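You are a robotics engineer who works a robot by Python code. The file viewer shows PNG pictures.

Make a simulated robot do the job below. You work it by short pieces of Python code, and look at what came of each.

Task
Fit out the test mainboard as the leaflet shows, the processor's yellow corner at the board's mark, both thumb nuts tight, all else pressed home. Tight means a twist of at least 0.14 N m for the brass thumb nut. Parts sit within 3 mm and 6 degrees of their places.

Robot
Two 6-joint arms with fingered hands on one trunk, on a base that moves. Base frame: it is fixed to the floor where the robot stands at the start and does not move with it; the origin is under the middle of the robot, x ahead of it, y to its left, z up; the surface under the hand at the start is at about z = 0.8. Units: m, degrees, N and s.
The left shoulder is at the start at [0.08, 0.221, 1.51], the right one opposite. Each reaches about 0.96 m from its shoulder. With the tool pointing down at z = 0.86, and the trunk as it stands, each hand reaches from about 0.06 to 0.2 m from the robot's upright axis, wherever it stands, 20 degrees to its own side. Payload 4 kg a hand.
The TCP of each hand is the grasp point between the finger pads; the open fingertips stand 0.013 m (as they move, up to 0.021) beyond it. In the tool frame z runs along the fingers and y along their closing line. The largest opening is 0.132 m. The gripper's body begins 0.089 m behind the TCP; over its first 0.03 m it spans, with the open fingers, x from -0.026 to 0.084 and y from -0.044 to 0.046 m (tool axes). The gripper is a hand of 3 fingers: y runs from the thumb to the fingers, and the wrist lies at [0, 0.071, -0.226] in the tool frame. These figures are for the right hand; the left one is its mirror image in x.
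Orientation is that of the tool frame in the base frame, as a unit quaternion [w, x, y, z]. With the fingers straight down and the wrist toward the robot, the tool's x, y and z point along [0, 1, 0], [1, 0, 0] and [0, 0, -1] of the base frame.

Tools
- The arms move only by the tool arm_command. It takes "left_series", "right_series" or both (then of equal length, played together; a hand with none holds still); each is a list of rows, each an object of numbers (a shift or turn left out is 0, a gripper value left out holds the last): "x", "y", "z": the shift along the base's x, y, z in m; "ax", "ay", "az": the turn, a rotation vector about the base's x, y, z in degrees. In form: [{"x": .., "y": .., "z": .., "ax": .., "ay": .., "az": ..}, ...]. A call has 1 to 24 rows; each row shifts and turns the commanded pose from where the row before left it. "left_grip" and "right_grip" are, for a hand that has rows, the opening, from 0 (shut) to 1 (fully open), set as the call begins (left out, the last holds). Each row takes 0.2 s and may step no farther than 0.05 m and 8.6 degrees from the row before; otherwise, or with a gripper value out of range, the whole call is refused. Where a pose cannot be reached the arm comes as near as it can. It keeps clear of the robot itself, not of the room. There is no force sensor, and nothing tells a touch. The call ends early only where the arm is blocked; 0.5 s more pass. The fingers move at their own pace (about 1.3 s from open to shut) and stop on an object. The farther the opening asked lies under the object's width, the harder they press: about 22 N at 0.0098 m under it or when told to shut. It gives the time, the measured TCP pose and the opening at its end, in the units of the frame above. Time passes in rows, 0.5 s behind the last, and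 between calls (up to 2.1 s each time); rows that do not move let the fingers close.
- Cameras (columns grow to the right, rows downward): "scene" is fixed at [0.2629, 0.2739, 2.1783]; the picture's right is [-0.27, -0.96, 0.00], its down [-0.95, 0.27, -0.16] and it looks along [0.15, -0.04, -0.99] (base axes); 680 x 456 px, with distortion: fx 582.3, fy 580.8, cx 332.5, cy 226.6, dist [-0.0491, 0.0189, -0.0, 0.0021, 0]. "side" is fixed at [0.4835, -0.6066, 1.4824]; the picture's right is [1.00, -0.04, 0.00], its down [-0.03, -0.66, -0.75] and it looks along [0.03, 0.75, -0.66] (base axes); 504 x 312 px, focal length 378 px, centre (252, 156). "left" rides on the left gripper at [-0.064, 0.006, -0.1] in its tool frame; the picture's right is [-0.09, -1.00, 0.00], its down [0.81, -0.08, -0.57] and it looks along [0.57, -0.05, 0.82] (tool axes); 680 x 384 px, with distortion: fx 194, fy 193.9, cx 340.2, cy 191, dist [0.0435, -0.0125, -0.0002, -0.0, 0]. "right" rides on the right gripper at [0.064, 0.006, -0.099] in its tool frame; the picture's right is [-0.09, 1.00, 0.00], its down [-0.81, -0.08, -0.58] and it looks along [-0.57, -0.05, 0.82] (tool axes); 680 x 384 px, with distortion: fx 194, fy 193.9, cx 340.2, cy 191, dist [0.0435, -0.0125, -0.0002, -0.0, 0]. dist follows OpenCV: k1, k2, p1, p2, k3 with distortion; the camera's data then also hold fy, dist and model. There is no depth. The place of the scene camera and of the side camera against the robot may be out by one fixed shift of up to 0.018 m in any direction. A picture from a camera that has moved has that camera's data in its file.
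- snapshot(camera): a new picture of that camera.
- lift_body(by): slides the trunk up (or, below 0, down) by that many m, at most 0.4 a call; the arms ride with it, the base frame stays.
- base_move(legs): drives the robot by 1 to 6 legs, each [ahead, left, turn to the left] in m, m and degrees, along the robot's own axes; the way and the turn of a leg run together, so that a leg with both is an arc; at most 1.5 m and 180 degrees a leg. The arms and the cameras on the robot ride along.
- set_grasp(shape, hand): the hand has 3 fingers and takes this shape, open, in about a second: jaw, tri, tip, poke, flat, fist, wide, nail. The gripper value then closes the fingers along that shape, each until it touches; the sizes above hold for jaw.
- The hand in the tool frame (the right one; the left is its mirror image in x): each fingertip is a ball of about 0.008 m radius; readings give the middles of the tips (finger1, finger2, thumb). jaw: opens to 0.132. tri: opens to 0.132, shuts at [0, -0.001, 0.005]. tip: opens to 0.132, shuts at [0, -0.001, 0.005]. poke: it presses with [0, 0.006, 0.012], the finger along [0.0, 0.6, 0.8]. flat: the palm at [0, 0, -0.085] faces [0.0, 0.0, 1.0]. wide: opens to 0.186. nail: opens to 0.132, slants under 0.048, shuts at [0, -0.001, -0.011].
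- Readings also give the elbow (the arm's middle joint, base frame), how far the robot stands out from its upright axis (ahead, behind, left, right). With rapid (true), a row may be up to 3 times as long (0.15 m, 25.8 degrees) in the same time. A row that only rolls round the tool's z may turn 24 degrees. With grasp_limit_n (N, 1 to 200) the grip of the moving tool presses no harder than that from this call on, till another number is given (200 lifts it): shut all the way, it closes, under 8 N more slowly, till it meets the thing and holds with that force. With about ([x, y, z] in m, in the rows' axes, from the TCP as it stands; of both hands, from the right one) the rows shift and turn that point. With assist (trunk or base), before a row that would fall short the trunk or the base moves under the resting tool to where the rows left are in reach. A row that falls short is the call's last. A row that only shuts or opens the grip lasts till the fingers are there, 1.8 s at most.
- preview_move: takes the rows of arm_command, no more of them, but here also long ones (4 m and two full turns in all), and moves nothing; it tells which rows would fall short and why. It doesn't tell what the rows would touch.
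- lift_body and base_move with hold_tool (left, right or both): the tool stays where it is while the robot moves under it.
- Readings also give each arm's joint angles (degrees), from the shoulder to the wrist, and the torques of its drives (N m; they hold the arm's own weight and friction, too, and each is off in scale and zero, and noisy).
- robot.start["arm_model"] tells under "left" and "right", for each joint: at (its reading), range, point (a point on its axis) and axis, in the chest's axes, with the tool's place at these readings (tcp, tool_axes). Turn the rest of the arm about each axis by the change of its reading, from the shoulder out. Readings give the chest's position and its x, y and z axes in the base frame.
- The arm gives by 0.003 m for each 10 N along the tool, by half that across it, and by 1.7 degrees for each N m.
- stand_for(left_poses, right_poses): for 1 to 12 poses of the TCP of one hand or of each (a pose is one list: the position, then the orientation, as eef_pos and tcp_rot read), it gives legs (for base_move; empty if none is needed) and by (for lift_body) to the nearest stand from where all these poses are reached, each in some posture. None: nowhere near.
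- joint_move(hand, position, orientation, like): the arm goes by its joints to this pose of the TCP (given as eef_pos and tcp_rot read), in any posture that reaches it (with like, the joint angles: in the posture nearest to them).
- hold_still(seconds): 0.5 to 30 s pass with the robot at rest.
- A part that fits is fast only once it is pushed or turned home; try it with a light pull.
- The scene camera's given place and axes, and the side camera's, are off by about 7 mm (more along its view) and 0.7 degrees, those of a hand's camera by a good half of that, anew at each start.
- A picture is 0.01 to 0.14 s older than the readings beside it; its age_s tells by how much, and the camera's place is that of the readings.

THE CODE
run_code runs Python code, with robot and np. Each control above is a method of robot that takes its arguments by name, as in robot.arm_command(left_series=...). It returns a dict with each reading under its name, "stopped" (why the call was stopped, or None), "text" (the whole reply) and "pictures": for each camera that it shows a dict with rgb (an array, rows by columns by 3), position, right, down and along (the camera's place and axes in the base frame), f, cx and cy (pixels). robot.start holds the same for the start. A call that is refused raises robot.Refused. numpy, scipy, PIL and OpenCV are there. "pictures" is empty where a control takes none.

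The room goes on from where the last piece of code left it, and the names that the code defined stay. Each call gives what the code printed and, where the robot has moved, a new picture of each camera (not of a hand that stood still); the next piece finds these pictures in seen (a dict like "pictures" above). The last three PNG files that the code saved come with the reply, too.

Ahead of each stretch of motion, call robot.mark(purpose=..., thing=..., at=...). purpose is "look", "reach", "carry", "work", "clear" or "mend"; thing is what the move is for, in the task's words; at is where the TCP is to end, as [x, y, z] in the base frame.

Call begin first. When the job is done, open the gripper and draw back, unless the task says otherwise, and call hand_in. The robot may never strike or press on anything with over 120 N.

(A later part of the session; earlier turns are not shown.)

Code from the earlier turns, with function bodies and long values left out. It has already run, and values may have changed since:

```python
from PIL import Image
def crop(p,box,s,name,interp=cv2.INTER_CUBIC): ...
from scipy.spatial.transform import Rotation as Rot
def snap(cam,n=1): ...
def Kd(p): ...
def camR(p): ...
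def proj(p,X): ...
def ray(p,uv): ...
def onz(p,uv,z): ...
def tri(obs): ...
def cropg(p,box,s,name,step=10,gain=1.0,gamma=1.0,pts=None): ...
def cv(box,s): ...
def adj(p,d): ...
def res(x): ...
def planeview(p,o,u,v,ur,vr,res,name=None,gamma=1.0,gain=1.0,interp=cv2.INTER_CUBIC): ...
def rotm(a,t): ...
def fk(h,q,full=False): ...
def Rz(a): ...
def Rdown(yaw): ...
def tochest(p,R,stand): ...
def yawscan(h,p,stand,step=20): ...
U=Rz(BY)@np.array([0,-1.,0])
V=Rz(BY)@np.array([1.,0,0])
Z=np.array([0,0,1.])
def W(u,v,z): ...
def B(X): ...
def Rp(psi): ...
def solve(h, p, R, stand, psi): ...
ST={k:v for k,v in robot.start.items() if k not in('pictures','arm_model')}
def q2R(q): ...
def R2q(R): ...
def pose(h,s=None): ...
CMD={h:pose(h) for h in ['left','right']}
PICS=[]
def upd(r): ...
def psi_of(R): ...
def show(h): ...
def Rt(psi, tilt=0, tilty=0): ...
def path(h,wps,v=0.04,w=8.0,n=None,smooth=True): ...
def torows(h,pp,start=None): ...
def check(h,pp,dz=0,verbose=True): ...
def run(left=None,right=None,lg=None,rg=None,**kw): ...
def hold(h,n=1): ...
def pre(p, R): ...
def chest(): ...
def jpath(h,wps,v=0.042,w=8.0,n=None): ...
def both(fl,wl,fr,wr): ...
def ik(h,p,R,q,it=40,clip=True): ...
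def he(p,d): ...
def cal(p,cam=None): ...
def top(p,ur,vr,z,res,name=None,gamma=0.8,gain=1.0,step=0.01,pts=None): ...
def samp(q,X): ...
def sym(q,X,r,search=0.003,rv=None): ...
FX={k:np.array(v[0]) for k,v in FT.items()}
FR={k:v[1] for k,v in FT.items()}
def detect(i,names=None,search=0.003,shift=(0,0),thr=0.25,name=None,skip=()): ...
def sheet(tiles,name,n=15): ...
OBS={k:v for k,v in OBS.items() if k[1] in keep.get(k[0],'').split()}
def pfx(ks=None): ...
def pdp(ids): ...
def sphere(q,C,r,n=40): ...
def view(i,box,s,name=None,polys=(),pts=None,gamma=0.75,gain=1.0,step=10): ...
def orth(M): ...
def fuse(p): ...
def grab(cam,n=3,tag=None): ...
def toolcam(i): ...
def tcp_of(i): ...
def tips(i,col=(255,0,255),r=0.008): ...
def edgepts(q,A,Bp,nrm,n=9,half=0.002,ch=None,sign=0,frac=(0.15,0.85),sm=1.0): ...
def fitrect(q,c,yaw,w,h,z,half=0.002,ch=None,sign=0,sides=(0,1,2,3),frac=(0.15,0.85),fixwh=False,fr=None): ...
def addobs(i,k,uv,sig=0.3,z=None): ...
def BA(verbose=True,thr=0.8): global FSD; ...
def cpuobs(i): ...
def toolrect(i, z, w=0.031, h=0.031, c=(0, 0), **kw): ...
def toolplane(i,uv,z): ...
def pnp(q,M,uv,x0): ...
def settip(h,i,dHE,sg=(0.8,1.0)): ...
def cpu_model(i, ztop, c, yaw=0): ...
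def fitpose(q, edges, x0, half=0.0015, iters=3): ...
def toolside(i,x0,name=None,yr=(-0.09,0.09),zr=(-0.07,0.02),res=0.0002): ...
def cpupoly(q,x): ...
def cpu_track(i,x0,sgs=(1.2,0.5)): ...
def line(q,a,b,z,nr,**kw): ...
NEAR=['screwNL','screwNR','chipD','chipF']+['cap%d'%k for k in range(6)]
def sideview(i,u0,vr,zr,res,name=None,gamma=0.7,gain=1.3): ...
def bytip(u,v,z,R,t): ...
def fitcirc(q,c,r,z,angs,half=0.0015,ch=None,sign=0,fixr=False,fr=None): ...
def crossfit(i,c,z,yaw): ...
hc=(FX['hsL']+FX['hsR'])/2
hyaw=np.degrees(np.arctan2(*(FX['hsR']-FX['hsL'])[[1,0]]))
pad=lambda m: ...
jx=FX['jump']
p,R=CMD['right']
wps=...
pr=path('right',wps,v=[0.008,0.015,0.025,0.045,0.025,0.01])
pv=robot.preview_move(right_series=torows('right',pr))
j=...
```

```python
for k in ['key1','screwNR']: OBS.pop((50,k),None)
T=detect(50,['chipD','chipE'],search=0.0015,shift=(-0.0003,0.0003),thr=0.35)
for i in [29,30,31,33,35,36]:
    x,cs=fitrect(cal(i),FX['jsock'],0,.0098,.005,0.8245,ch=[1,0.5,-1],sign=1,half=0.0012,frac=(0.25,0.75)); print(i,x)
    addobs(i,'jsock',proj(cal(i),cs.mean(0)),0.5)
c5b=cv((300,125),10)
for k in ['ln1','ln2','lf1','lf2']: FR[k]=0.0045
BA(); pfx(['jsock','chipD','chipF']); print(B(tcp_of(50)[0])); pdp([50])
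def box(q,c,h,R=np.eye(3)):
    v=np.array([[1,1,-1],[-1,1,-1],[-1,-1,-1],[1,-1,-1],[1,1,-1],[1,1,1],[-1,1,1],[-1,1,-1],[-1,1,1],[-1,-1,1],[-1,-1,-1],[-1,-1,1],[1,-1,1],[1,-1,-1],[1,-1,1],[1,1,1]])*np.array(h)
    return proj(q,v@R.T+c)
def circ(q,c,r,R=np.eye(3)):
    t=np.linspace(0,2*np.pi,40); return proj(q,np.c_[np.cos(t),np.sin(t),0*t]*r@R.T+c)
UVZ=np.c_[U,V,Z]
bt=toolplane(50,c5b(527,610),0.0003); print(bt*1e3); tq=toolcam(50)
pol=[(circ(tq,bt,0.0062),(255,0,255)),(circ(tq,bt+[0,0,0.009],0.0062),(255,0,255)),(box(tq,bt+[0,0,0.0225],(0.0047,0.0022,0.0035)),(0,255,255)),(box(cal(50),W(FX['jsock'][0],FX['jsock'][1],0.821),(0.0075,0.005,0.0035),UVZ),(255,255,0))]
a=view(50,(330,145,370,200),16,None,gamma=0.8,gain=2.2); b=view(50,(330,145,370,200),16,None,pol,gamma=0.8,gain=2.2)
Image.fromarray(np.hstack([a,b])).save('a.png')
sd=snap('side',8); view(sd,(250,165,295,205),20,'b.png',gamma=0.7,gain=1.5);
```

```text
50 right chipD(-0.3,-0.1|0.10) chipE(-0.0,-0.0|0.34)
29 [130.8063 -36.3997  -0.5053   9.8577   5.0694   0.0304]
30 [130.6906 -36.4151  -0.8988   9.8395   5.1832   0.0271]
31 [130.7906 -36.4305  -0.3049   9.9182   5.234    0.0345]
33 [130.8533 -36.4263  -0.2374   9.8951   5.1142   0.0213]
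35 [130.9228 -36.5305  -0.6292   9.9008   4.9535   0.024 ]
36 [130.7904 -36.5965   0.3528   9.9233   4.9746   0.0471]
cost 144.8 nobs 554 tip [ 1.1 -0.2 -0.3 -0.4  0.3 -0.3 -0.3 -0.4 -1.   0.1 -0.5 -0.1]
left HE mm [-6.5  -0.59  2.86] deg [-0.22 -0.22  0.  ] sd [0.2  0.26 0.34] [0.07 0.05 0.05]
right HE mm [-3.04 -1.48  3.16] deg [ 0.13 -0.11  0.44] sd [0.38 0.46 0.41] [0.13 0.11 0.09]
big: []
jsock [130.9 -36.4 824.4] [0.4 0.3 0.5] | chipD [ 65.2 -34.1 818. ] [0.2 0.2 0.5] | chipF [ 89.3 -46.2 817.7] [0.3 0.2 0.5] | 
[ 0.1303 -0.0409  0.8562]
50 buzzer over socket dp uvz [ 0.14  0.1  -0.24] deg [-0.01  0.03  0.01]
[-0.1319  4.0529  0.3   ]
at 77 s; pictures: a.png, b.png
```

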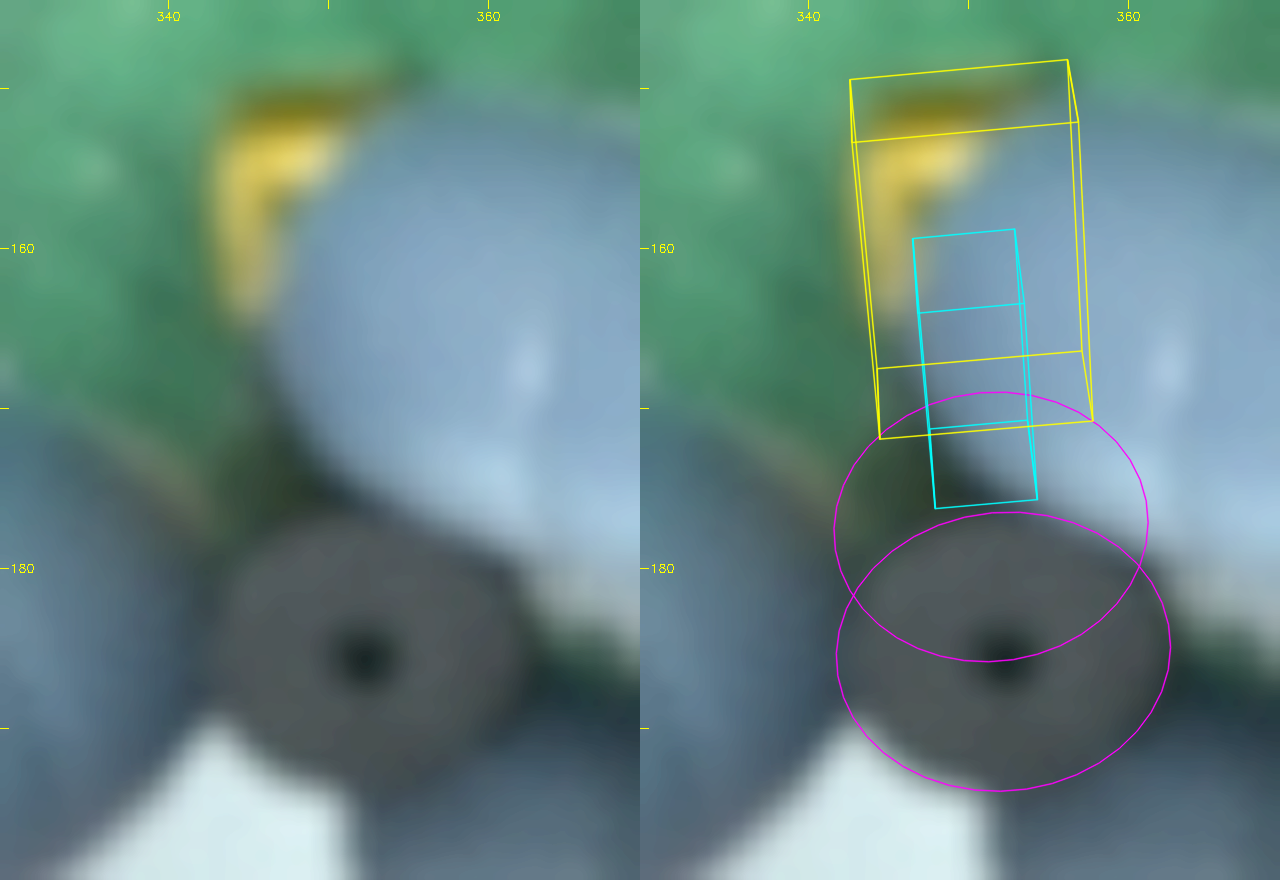

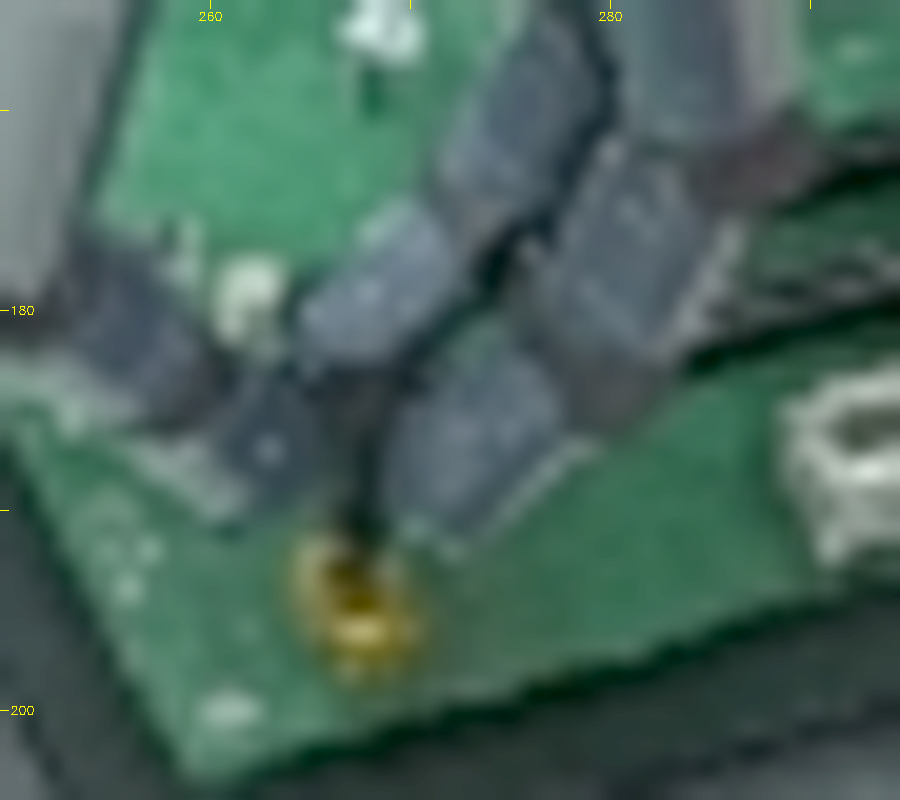

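```python
sd['cam']='side'; qs=cal(sd); P_,R_=tcp_of(50); bw=P_+R_@bt; print(B(bw))
pol=[(circ(qs,bw,0.0062),(255,0,255)),(box(qs,bw-Z*0.0175,(0.0047,0.0022,0.0085),UVZ),(0,255,255)),(box(qs,W(FX['jsock'][0],FX['jsock'][1],0.821),(0.0075,0.005,0.0035),UVZ),(255,255,0))]+[(sphere(qs,P_+R_@np.array(t),0.008),(255,0,0)) for t in ST['right_fingertips']]
a=view(sd,(257,176,278,202),32,None,gamma=0.7,gain=1.5); b=view(sd,(257,176,278,202),32,None,pol,gamma=0.7,gain=1.5)
Image.fromarray(np.hstack([a,b])).save('a.png')
```

```text
[ 0.1304 -0.0368  0.8559]
at 77 s; pictures: a.png
```

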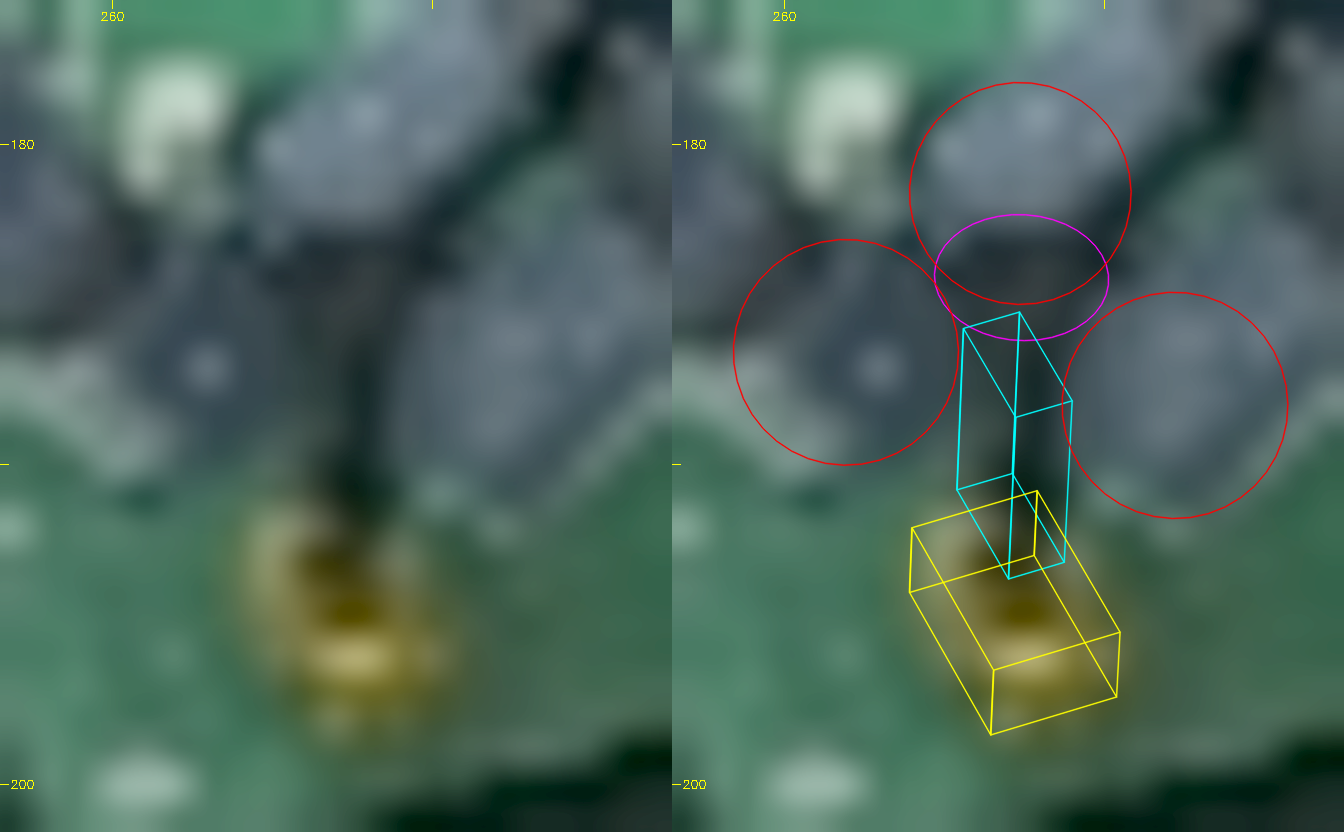

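```python
CMD['right']=tcp_of(50); p,R=CMD['right']; p1=p+U*0.0004+V*0.0002
run(None,[(p1-Z*d,R) for d in [0.004,0.007,0.0095,0.012]]); show('right')
RB=['chipD','chipF','screwFR','chipE']
def rlook(tag,names=RB,n=4,search=0.0015,thr=0.36):
    j=grab('right',n=n,tag=tag); T=detect(j,names,search=search,thr=thr); BA(False); print('tcp',B(tcp_of(j)[0])*1e3,'cmd',B(CMD['right'][0])*1e3); return j
j=rlook('buzzer in')
sd=snap('side',8)
a=view(j,(330,145,370,200),16,None,gamma=0.8,gain=2.2); b=view(sd,(257,176,278,204),31.43,None,gamma=0.7,gain=1.5)
Image.fromarray(np.hstack([a,b[:880]])).save('a.png')
```

```text
right t 77.8 uvz [ 0.1313 -0.0411  0.846 ] psi 0.3 zax [-0.0016 -0.0012] w 0.0045 
   meas-cmd mm [ 0.6 -0.4  1.8] rot [ 0.01 -0.03  0.03] q [-18.1, -4.9, 0.0, 79.1, 12.3, -112.1, 18.5] tq [1.63, 7.25, 2.7, 5.19, 0.06, -0.21, -0.25] 
   tips [[0.0124, 0.0097, 0.0045], [-0.0115, 0.0109, 0.0039], [0.0007, -0.0091, 0.0037]] chest [0.2064, -0.0071, 1.5799]
51 right chipD(0.6,-0.6|0.08) chipF(0.6,-0.8|0.27) screwFR(1.2,0.7|0.01) chipE(1.0,0.6|0.28)
tcp [130.3856 -40.3411 845.9854] cmd [130.7306 -40.6571 844.2139]
at 78 s; pictures: scene, right, side, a.png
```

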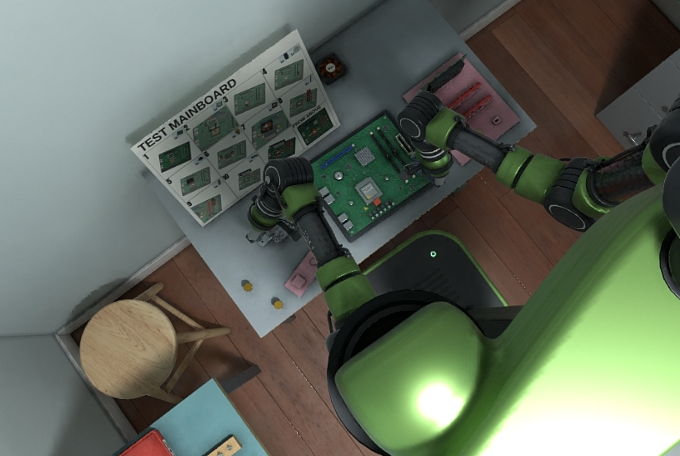

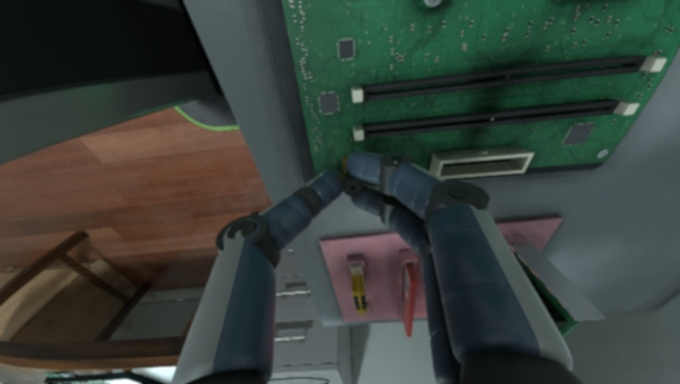

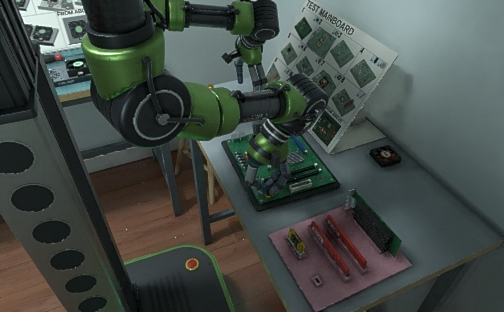

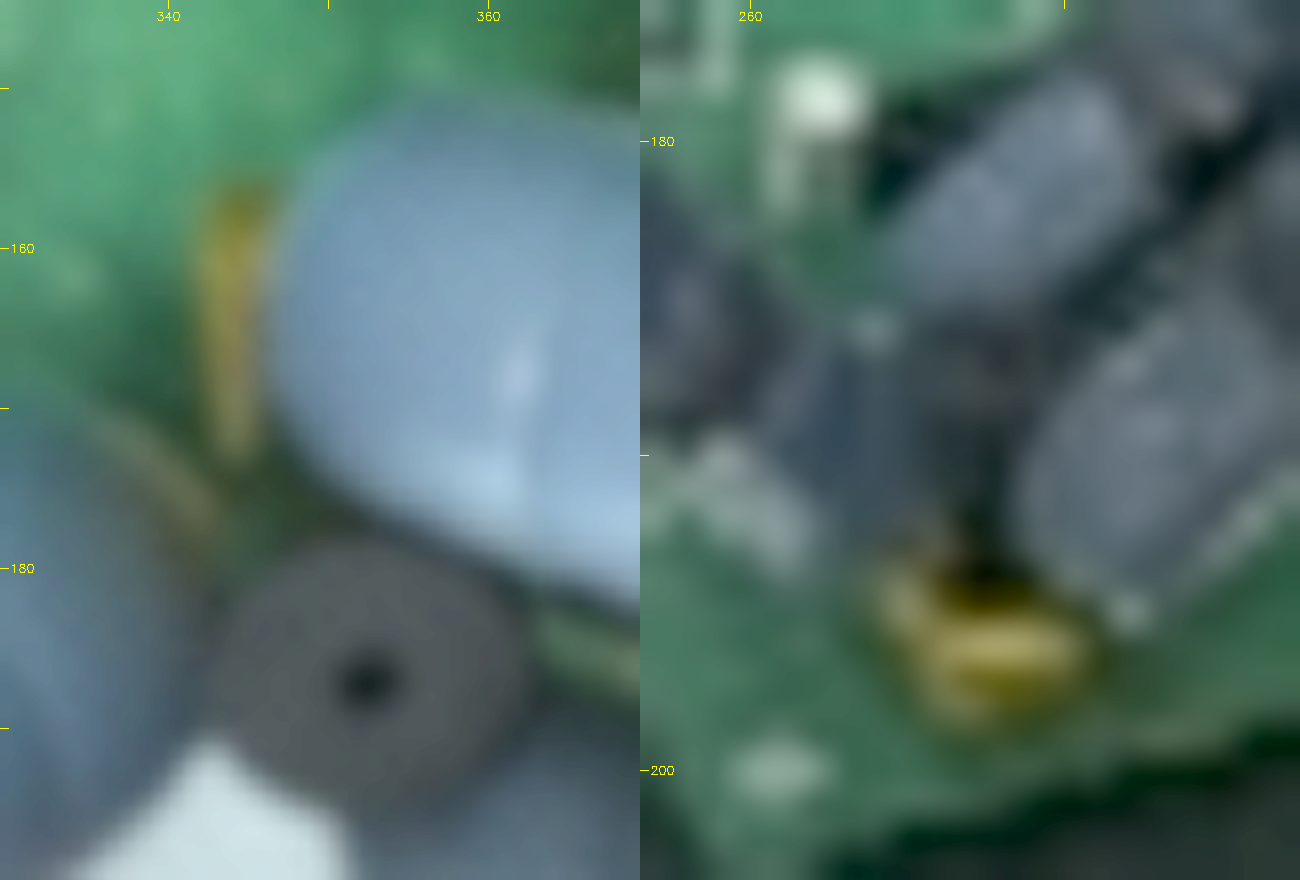

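```python
p,R=CMD['right']
run(None,[(p+Z*0.004,R)]); show('right'); j=rlook('buzzer eased')
a=cv((485,105),6); b=cv((245,235),8.357)
view(46,(270,85,430,195),8,'a.png',gamma=0.7); view(j,(330,145,370,200),12,'b.png',gamma=0.8,gain=2.2);
```

```text
right t 78.6 uvz [ 0.1314 -0.0405  0.8472] psi 0.3 zax [-0.0033 -0.0023] w 0.0032 
   meas-cmd mm [ 0.7  0.2 -1. ] rot [0.08 0.07 0.03] q [-18.1, -5.2, 0.0, 79.6, 12.4, -112.4, 18.5] tq [1.7, 7.89, 2.1, 6.63, 0.2, -1.02, -0.19] 
   tips [[0.0125, 0.0104, 0.0052], [-0.011, 0.011, 0.0046], [0.0007, -0.0091, 0.0037]] chest [0.2076, -0.0071, 1.5788]
52 right chipD(0.0,-0.0|0.08) chipF(0.2,-0.2|0.30) screwFR(0.6,1.0|0.01) chipE(0.4,0.8|0.27)
tcp [130.6903 -40.5563 847.6999] cmd [130.7306 -40.6571 848.2139]
at 79 s; pictures: scene, side, a.png, b.png
```

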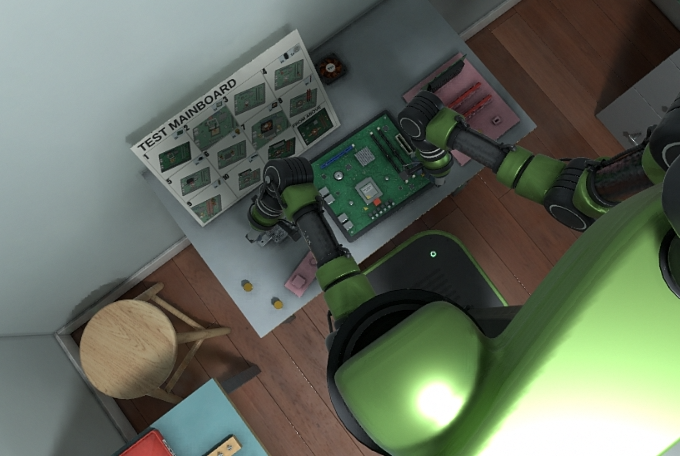

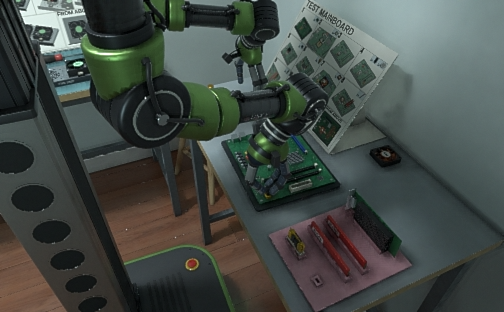

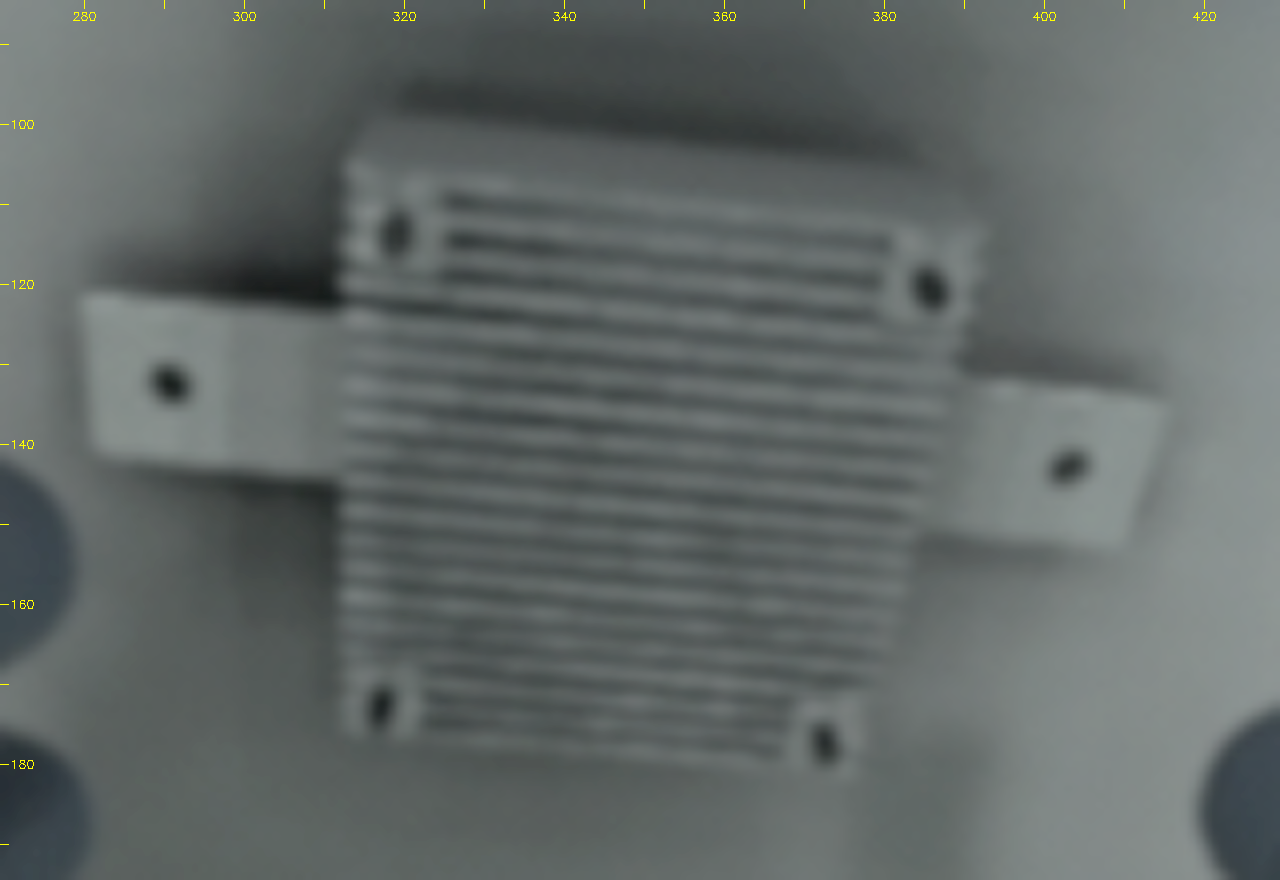

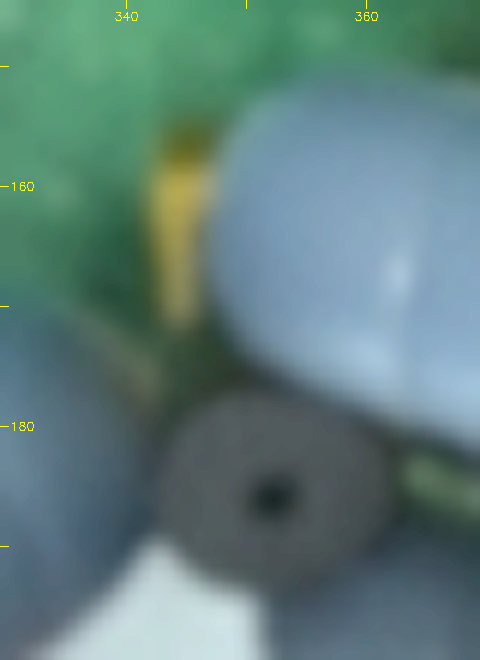

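```python
Rh=Rz(hyaw); c46=cv((270,85),8)
def Hs(X):
    d=B(X)-[hc[0],hc[1],0]; return np.round(Rz(-hyaw)@d*1e3,1)
for nm_,u1,u2 in [('NRb',(670,197),(385,318)),('NRt',(725,210),(378,358)),('NLb',(1110,190),(855,385)),('FRb',(400,560),(335,555)),('FRt',(437,576),(327,598)),('FLb',(787,550),(743,605)),('FLt',(832,570),(742,645)),('cornerNRtop',(648,150),(345,275)),('cornerNRbot',(440,90),(390,75))]:
    X,e=tri([(cal(45),a(*u1)),(cal(37),b(*u2))]); print(nm_,Hs(X),e)
for u in [(397,235),(930,289),(381,705),(824,742),(345,160),(990,222),(340,735)]: print([Hs(onz(cal(46),c46(*u),z)) for z in [0.830,0.834]])
```

```text
NRb [ 24.9 -24.6 830. ] [array([-0.1, -0. ]), array([0., 0.])]
NRt [ 24.6 -25.1 834.8] [array([-0.4, -0.3]), array([0.1, 0.3])]
NLb [-25.1 -24.5 830.1] [array([-0.3, -0.2]), array([0.1, 0.2])]
FRb [ 25.4  25.5 830.1] [array([-0.2, -0.2]), array([0. , 0.2])]
FRt [ 25.2  24.6 835. ] [array([0., 0.]), array([-0., -0.])]
FLb [-24.4  25.4 830.2] [array([-0.1, -0.1]), array([0. , 0.1])]
FLt [-24.4  24.8 835.1] [array([-0.3, -0.2]), array([0.1, 0.3])]
cornerNRtop [ 29.7 -29.7 829. ] [array([0., 0.]), array([-0., -0.])]
cornerNRbot [ 30.3 -29.5 804.3] [array([-0.3, -0.3]), array([0.1, 0.3])]
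[array([ 25.1, -24.5, 830. ]), array([ 24.8, -25.5, 834. ])]
[array([-25.5, -24.1, 830. ]), array([-24.5, -25.2, 834. ])]
[array([ 25.6,  26.1, 830. ]), array([ 25.3,  23.8, 834. ])]
[array([-24.9,  26.2, 830. ]), array([-23.9,  23.9, 834. ])]
[array([ 30. , -30.5, 830. ]), array([ 29.5, -31.3, 834. ])]
[array([-29.6, -30.5, 830. ]), array([-28.5, -31.3, 834. ])]
[array([ 30.2,  30.5, 830. ]), array([ 29.7,  28. , 834. ])]
at 79 s; pictures: none, as the robot has not moved
```

```python
hc=(FX['hsL']+FX['hsR'])/2; hyaw=np.degrees(np.arctan2(*(FX['hsR']-FX['hsL'])[[1,0]]))
robot.mark(purpose='reach',thing='cooler',at=W(hc[0],hc[1],0.827).tolist())
CMD['left']=tcp_of(46); R=Rt(-90+hyaw,0.7)
run(path('left',[(W(hc[0],hc[1],0.827),R)],v=0.018),lg=0.56)
run(hold('left',1),lg=0.0,grasp_limit_n=15); show('left')
i=grab('left',n=4,tag='hs shut')
view(i,(220,100,490,260),5,'a.png',tips(i),gamma=0.7);
```

```text
left t 82.2 uvz [-0.2278  0.0595  0.8264] psi -81.0 zax [ 0.0018 -0.0022] w 0.0547 
   meas-cmd mm [-0.4  0.5 -0.6] rot [0.48 0.42 0.19] q [-8.5, 0.7, 0.0, 69.4, -37.9, -85.4, -64.2] tq [1.9, 10.97, -0.36, 7.16, -0.7, -0.43, 0.29] 
   tips [[-0.0119, 0.0364, 0.0047], [0.0121, 0.0362, 0.0049], [-0.0002, -0.0347, 0.0039]] chest [0.2078, -0.007, 1.5788]
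at 82 s; pictures: scene, left, side, a.png
```

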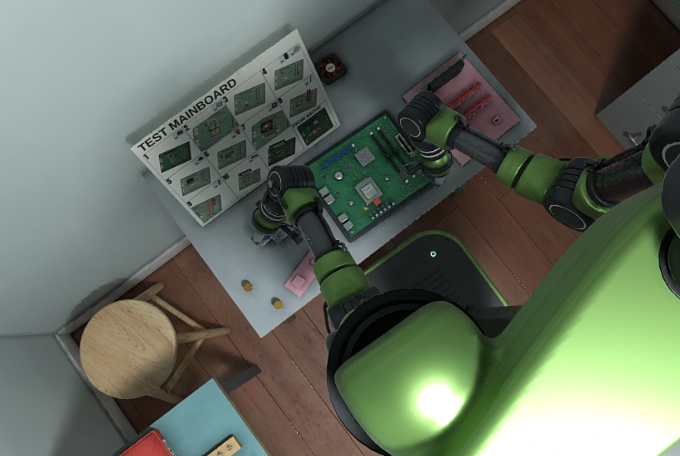

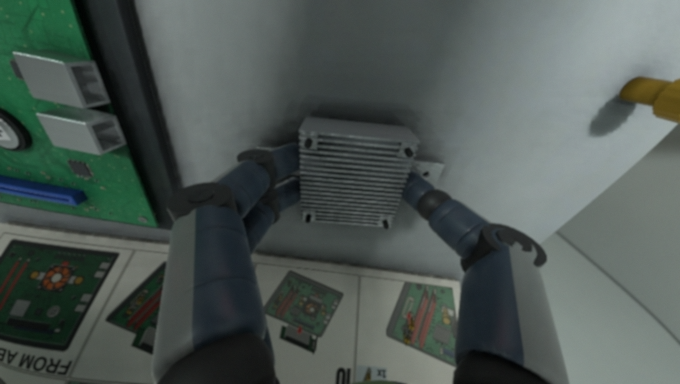

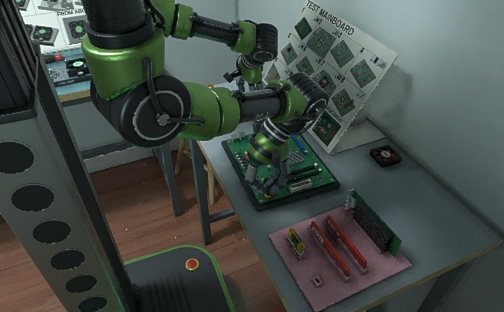

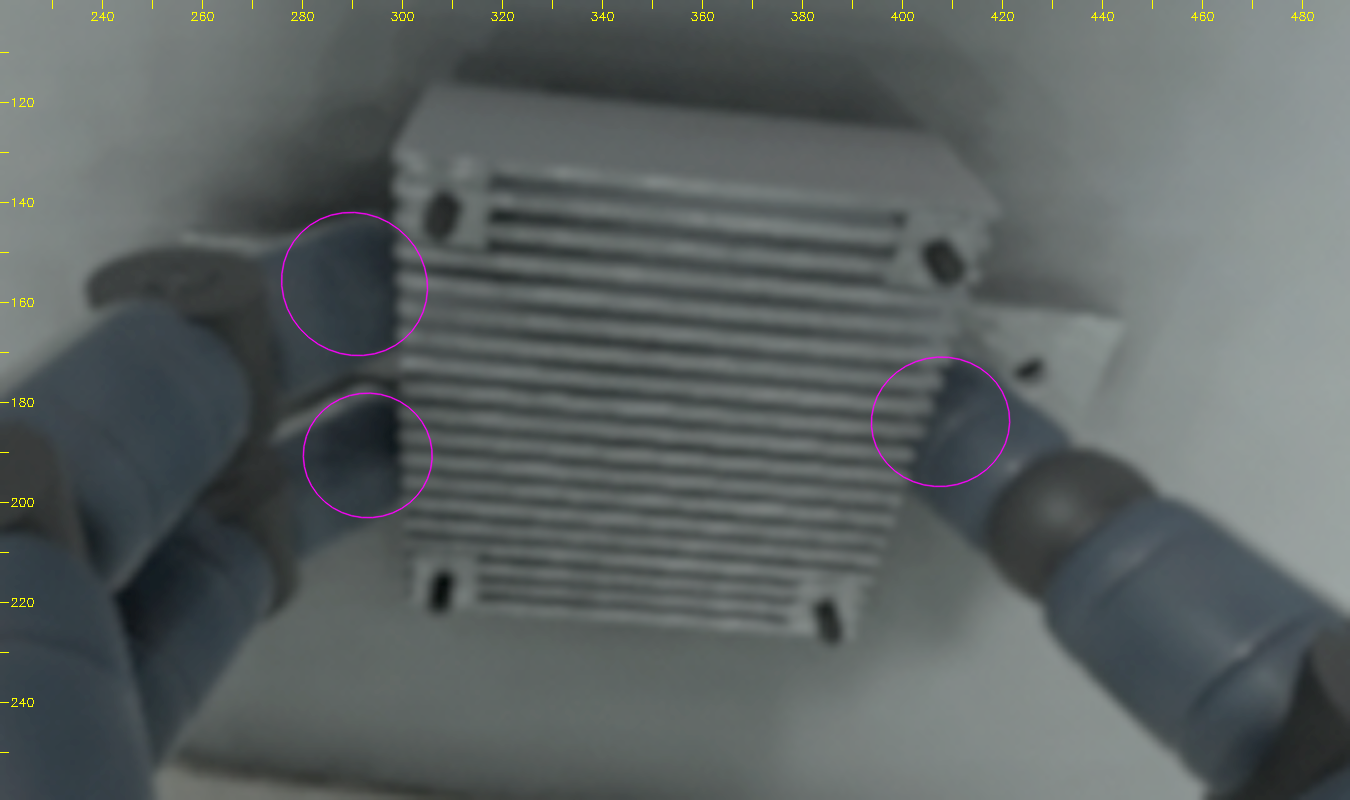

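```python
def blob(p,uv,r=5,sign=-1,ch=(1/3,1/3,1/3)):
    im=p['rgb'].astype(float)@np.array(ch)*sign; uv=np.array(uv,float)
    for it in range(4):
        x0,y0=int(round(uv[0])),int(round(uv[1])); Y,X=np.mgrid[y0-r:y0+r+1,x0-r:x0+r+1]; I=im[y0-r:y0+r+1,x0-r:x0+r+1]; m=np.hypot(X-uv[0],Y-uv[1])<=r
        bg=np.percentile(I[m],35); wv=np.clip(I-(bg+0.35*(I[m].max()-bg)),0,None)*m; uv=np.array([(wv*X).sum(),(wv*Y).sum()])/wv.sum()
    return uv
# cooler model: origin at centre of fin top, axes as tool (x=+V', y=+U', z down)
HSM=np.array([[-.025,.025,-.0033],[-.025,-.025,-.0033],[.025,.025,-.0033],[.025,-.025,-.0033],[0,-.052,.0225]])
def hs_track(i,x0):
    q=toolcam(i); uv0=proj(q,HSM@Rot.from_rotvec(x0[3:]).as_matrix().T+x0[:3]); uv=np.array([blob(PICS[i],u,6 if k<4 else 4) for k,u in enumerate(uv0)])
    x,e=pnp(q,HSM,uv,np.array(x0,float)); print(i,'hs in tool',np.round(x[:3]*1e3,2),np.round(np.degrees(x[3:]),2),'res',np.round(e,1)); return x
xh0=hs_track(53,np.array([0,0.0005,-0.003,0,0,0]))
robot.mark(purpose='carry',thing='cooler',at=W(-0.0013,0.003,0.851).tolist())
p,R=CMD['left']; CMD['left']=(p,pose('left')[1])
wps=[(p+Z*0.02,R),(W(-0.21,0.05,0.872),Rt(-84,0.3)),(W(-0.10,-0.015,0.878),Rt(-100,0))]
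pl=path('left',wps,v=[0.012,0.025,0.04]); ok=check('left',pl)
pv=robot.preview_move(left_series=torows('left',pl)); print(pv['text'][:100])
if 'fall short' not in pv['text']:
    run(pl); show('left'); i=grab('left',n=8,tag='hs mid'); xh=hs_track(i,xh0)
    T=detect(i,NEAR+['chipB'],search=0.003); sheet(T,'b.png')
    uv=proj(cal(i),W(0.1305,-0.0365,0.828)); print(uv)
    x0,y0=int(uv[0]),int(uv[1]); view(i,(max(0,x0-50),y0-35,x0+40,y0+45),12,'a.png',gamma=0.7,gain=1.4)
```

```text
53 hs in tool [-0.18  0.25 -2.82] [0.11 0.21 0.34] res [-0.1 -0.   0.1  0.   0.1  0.1 -0.  -0.2 -0.   0.2]
left n 8 ok min [-36.  -9.  71. -38. -98. -69.] max [ -8.   0.  89. -36. -86. -64.] end [-36.  -9.  89. -36. -98. -64.] e 0.0000
every row is in reach
left fingertips at the last pose, as now bent (base frame): [[0.487, 0.173, 0.
left t 84.3 uvz [-0.1009 -0.0149  0.8785] psi -100.4 zax [0.0044 0.0009] w 0.0547 
   meas-cmd mm [-0.9  0.1  0.5] rot [-0.22 -0.13 -0.44] q [-35.4, -9.1, 0.0, 88.7, -35.7, -97.3, -63.9] tq [1.65, 6.48, -0.58, 7.98, -0.69, -0.34, 0.26] 
   tips [[-0.0119, 0.0364, 0.0047], [0.0121, 0.0362, 0.0049], [-0.0002, -0.0347, 0.0039]] chest [0.2074, -0.0075, 1.5788]
54 hs in tool [ 0.43  0.11 -2.91] [0.24 2.37 0.38] res [ 0.5 -0.1 -0.5  0.3 -0.3 -0.6  0.5  1.7 -0.2 -1.3]
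54 left screwNL(-1.0,0.2|0.01) screwNR(-0.4,-0.1|0.02) chipD(-1.1,0.3|0.14) chipF(1.5,0.3|0.15) cap0(-1.2,0.3|0.02) cap1(-1.1,0.2|0.01) cap2(-0.9,0.3|0.03) cap3(-0.9,0.2|0.02) cap4(-0.8,0.3|0.02) cap5(-0.7,0.2|0.02) chipB(3.5,-0.2|0.06)
[ 52.4763 146.6002]
at 84 s; pictures: scene, left, side, b.png, a.png
```

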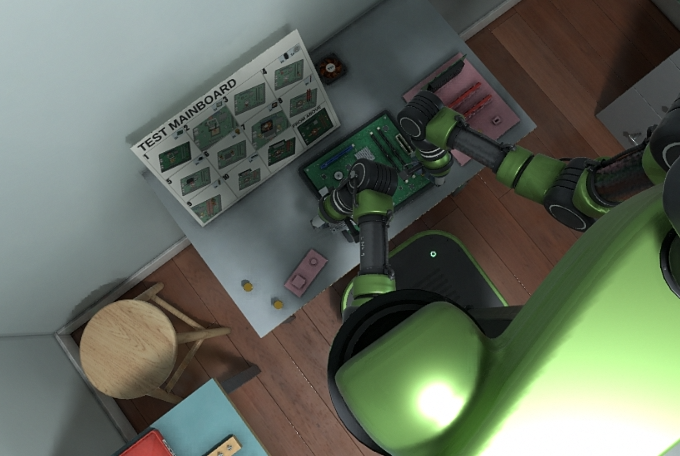

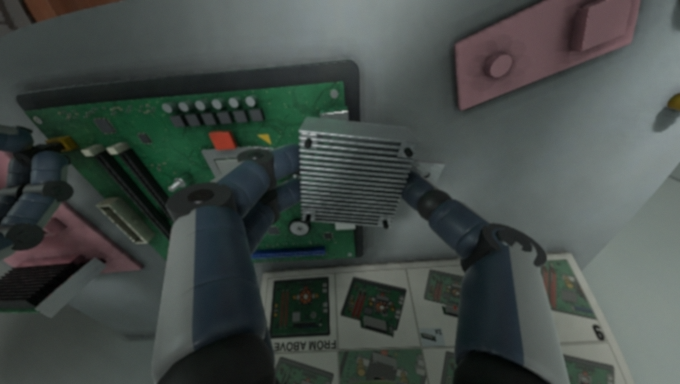

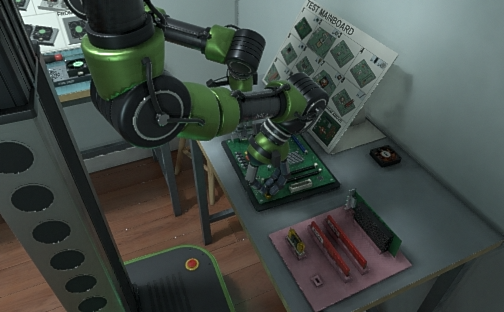

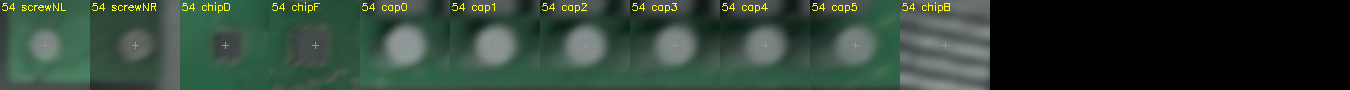

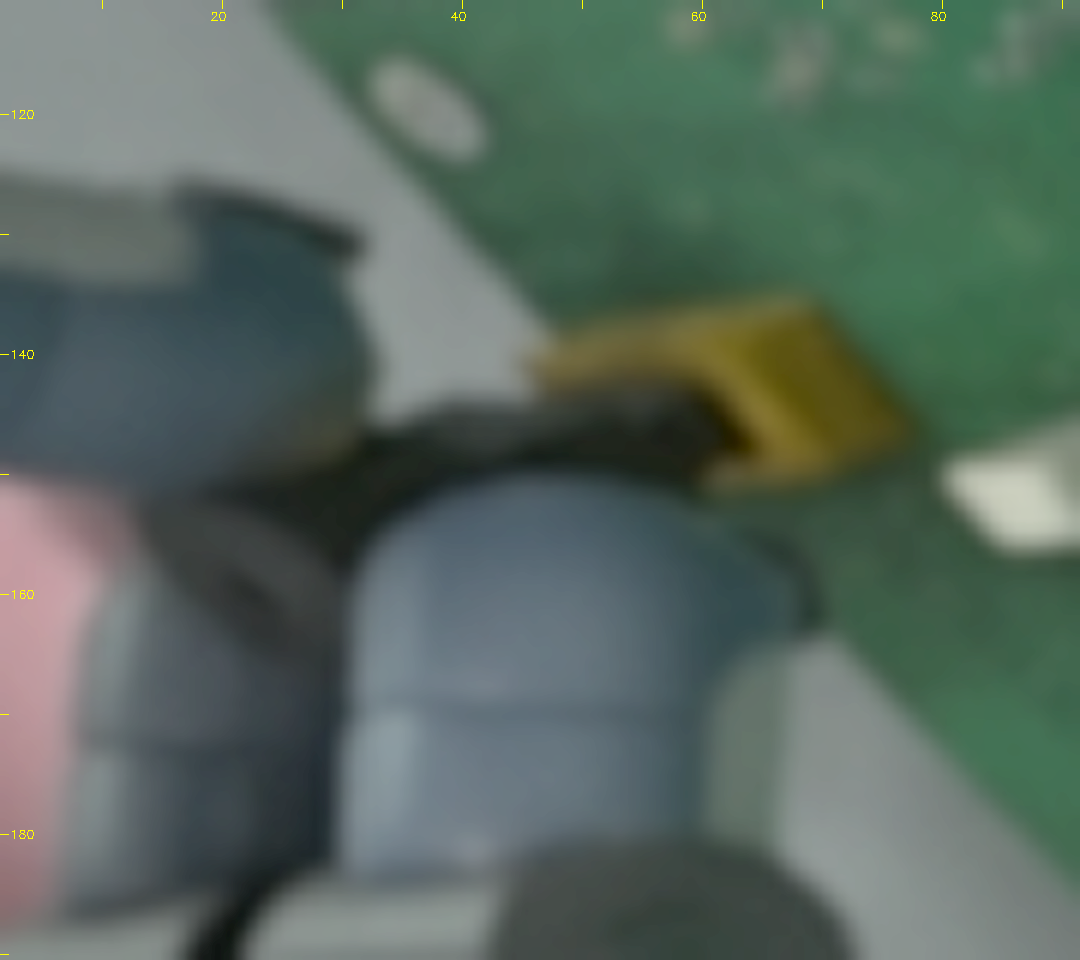

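```python
import inspect,time
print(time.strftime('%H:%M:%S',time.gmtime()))
for k in [(54,'chipB'),(54,'chipF')]:
    OBS.pop(k,None)
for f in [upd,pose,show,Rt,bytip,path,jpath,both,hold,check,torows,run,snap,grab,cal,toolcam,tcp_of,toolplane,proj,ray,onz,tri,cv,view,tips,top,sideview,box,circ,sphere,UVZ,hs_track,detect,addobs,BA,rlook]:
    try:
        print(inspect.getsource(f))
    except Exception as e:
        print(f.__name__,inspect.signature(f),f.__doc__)
```

```text
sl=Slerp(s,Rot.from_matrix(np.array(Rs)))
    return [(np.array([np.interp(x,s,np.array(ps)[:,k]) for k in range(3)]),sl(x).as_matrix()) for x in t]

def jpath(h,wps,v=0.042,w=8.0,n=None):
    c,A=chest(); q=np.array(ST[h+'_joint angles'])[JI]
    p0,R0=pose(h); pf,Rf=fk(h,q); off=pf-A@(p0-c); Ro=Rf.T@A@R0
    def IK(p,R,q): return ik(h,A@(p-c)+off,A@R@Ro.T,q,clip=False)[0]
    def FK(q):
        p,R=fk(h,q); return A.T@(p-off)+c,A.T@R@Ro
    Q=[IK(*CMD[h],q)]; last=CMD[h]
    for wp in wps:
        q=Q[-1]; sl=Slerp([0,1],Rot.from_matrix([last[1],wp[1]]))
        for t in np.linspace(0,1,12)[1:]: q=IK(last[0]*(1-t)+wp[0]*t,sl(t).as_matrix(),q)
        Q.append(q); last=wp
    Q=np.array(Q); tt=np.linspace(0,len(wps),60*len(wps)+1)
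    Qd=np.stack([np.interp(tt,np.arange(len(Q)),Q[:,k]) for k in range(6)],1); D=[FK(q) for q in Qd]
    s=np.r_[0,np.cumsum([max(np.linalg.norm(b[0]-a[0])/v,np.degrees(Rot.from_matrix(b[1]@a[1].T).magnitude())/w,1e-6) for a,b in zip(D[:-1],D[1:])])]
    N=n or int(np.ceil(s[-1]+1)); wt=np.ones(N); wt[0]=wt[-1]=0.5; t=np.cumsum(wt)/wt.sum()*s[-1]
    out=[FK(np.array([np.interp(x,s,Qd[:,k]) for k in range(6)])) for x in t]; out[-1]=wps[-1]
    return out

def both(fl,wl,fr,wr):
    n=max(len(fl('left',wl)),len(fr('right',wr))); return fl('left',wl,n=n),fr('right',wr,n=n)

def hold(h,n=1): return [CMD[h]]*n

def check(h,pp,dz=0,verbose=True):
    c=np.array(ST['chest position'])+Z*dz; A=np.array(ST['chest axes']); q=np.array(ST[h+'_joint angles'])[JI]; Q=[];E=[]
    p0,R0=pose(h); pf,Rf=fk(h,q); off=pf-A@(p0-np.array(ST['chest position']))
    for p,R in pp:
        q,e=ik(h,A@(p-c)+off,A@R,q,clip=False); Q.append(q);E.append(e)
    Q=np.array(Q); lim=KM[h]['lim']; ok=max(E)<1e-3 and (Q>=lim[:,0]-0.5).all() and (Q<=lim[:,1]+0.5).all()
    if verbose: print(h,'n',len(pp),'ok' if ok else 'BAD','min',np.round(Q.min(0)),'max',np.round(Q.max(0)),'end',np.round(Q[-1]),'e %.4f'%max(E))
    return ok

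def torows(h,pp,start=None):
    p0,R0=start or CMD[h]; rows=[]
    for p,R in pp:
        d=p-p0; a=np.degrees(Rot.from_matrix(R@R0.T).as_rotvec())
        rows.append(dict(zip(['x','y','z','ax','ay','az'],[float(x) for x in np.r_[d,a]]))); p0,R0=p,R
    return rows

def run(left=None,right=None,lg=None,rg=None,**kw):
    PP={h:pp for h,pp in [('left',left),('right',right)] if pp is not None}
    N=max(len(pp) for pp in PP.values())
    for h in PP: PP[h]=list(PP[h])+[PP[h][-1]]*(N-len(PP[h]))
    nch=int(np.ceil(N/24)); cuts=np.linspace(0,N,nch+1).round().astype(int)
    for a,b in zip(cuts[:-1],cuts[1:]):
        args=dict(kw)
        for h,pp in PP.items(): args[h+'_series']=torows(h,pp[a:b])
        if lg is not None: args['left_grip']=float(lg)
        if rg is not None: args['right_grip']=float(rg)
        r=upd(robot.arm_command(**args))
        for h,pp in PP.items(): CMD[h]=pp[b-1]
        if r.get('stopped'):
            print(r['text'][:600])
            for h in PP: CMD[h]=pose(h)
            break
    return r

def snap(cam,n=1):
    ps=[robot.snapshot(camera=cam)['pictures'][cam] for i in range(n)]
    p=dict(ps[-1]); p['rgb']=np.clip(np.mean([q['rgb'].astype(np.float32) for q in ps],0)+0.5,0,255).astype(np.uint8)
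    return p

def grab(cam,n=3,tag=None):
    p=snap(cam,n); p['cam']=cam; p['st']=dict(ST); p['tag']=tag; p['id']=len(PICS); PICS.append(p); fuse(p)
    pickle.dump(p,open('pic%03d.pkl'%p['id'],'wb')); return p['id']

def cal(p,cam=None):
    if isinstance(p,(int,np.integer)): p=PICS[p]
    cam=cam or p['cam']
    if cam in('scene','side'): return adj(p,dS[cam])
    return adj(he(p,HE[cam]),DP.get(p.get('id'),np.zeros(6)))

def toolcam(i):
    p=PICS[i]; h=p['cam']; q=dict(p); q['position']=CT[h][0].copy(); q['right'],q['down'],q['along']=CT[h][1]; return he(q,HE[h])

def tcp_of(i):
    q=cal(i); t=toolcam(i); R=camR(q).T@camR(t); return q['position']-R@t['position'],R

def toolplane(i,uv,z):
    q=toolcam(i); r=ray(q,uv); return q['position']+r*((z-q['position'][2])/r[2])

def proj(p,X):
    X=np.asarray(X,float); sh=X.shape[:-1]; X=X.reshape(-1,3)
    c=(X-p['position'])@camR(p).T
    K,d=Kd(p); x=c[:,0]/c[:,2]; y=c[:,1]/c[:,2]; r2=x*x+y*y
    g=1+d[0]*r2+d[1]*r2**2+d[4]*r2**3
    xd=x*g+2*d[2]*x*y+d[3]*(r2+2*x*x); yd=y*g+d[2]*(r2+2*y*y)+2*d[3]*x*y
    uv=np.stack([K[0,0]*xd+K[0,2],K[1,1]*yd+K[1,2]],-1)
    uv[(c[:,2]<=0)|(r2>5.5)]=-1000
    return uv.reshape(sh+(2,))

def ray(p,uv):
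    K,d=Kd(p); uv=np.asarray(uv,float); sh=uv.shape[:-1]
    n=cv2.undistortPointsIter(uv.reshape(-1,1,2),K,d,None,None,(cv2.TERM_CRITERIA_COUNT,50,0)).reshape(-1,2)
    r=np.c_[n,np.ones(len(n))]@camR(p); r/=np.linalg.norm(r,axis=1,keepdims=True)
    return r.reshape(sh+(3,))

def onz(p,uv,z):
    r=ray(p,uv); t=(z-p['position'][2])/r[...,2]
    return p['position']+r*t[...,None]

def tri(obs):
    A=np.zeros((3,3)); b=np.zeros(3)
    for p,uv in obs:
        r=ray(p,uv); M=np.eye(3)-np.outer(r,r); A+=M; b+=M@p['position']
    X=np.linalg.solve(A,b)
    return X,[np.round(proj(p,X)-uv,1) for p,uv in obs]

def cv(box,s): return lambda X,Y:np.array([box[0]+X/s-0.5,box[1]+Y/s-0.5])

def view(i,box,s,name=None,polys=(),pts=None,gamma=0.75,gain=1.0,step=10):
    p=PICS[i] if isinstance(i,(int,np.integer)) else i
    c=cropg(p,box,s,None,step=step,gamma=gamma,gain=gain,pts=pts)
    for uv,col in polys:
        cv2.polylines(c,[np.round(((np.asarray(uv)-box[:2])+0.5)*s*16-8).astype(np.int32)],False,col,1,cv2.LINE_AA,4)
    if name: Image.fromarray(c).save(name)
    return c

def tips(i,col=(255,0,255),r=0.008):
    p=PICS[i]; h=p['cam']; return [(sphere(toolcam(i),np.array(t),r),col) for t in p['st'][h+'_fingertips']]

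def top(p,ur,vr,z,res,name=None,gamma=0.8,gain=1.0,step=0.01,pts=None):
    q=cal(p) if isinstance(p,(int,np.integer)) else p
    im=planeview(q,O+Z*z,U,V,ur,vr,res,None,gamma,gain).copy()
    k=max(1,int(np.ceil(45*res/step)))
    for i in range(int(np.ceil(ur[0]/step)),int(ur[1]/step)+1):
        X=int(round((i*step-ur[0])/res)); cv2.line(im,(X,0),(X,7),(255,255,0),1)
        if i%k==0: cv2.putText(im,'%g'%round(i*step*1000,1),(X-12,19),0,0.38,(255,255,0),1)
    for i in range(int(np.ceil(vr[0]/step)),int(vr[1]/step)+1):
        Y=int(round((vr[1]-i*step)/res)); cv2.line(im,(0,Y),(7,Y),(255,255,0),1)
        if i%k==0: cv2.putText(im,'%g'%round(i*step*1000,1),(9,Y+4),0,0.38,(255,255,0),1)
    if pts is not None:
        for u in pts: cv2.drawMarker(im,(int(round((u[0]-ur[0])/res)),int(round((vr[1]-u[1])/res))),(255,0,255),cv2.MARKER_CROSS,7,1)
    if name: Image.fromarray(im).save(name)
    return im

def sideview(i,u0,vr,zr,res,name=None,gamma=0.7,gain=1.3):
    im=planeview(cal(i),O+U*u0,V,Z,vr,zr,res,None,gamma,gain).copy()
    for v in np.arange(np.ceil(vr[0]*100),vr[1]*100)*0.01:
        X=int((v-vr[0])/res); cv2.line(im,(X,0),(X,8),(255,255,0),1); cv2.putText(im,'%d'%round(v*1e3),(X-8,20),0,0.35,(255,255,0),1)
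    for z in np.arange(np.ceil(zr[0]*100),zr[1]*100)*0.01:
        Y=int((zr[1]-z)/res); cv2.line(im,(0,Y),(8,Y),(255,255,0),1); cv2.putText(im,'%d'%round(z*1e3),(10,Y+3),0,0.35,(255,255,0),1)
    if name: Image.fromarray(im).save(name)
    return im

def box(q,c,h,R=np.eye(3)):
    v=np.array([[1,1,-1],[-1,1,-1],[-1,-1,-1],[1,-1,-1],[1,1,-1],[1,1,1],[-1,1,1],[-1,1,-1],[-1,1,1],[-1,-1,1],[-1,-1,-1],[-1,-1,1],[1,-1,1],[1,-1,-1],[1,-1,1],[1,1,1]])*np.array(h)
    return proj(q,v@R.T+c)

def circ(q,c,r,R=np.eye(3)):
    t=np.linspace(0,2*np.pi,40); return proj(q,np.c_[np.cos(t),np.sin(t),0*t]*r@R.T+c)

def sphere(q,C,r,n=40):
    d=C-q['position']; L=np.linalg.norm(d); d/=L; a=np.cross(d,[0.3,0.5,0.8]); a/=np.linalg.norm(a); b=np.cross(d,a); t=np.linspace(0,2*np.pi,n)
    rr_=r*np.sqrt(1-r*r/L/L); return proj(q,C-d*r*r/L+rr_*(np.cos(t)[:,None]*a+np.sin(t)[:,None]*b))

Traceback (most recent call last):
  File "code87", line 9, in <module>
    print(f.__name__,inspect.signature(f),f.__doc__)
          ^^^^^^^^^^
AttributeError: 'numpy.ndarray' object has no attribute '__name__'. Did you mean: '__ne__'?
at 84 s; pictures: none, as the robot has not moved
```

```python
print(UVZ)
print([ (p['id'],p['cam'],p['tag']) for p in PICS[44:]])
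Image.fromarray(PICS[54]['rgb']).resize((1360,768),Image.LANCZOS).save('a.png')
```

```text
[[ 0.3338  0.9426  0.    ]
 [-0.9426  0.3338  0.    ]
 [ 0.      0.      1.    ]]
[(44, 'left', 'bat press'), (45, 'left', 'bat done'), (46, 'left', 'hs hover'), (47, 'right', 'jumper far'), (48, 'right', 'buzzer hover'), (49, 'right', 'buzzer shut'), (50, 'right', 'buzzer over socket'), (51, 'right', 'buzzer in'), (52, 'right', 'buzzer eased'), (53, 'left', 'hs shut'), (54, 'left', 'hs mid')]
at 84 s; pictures: a.png
```

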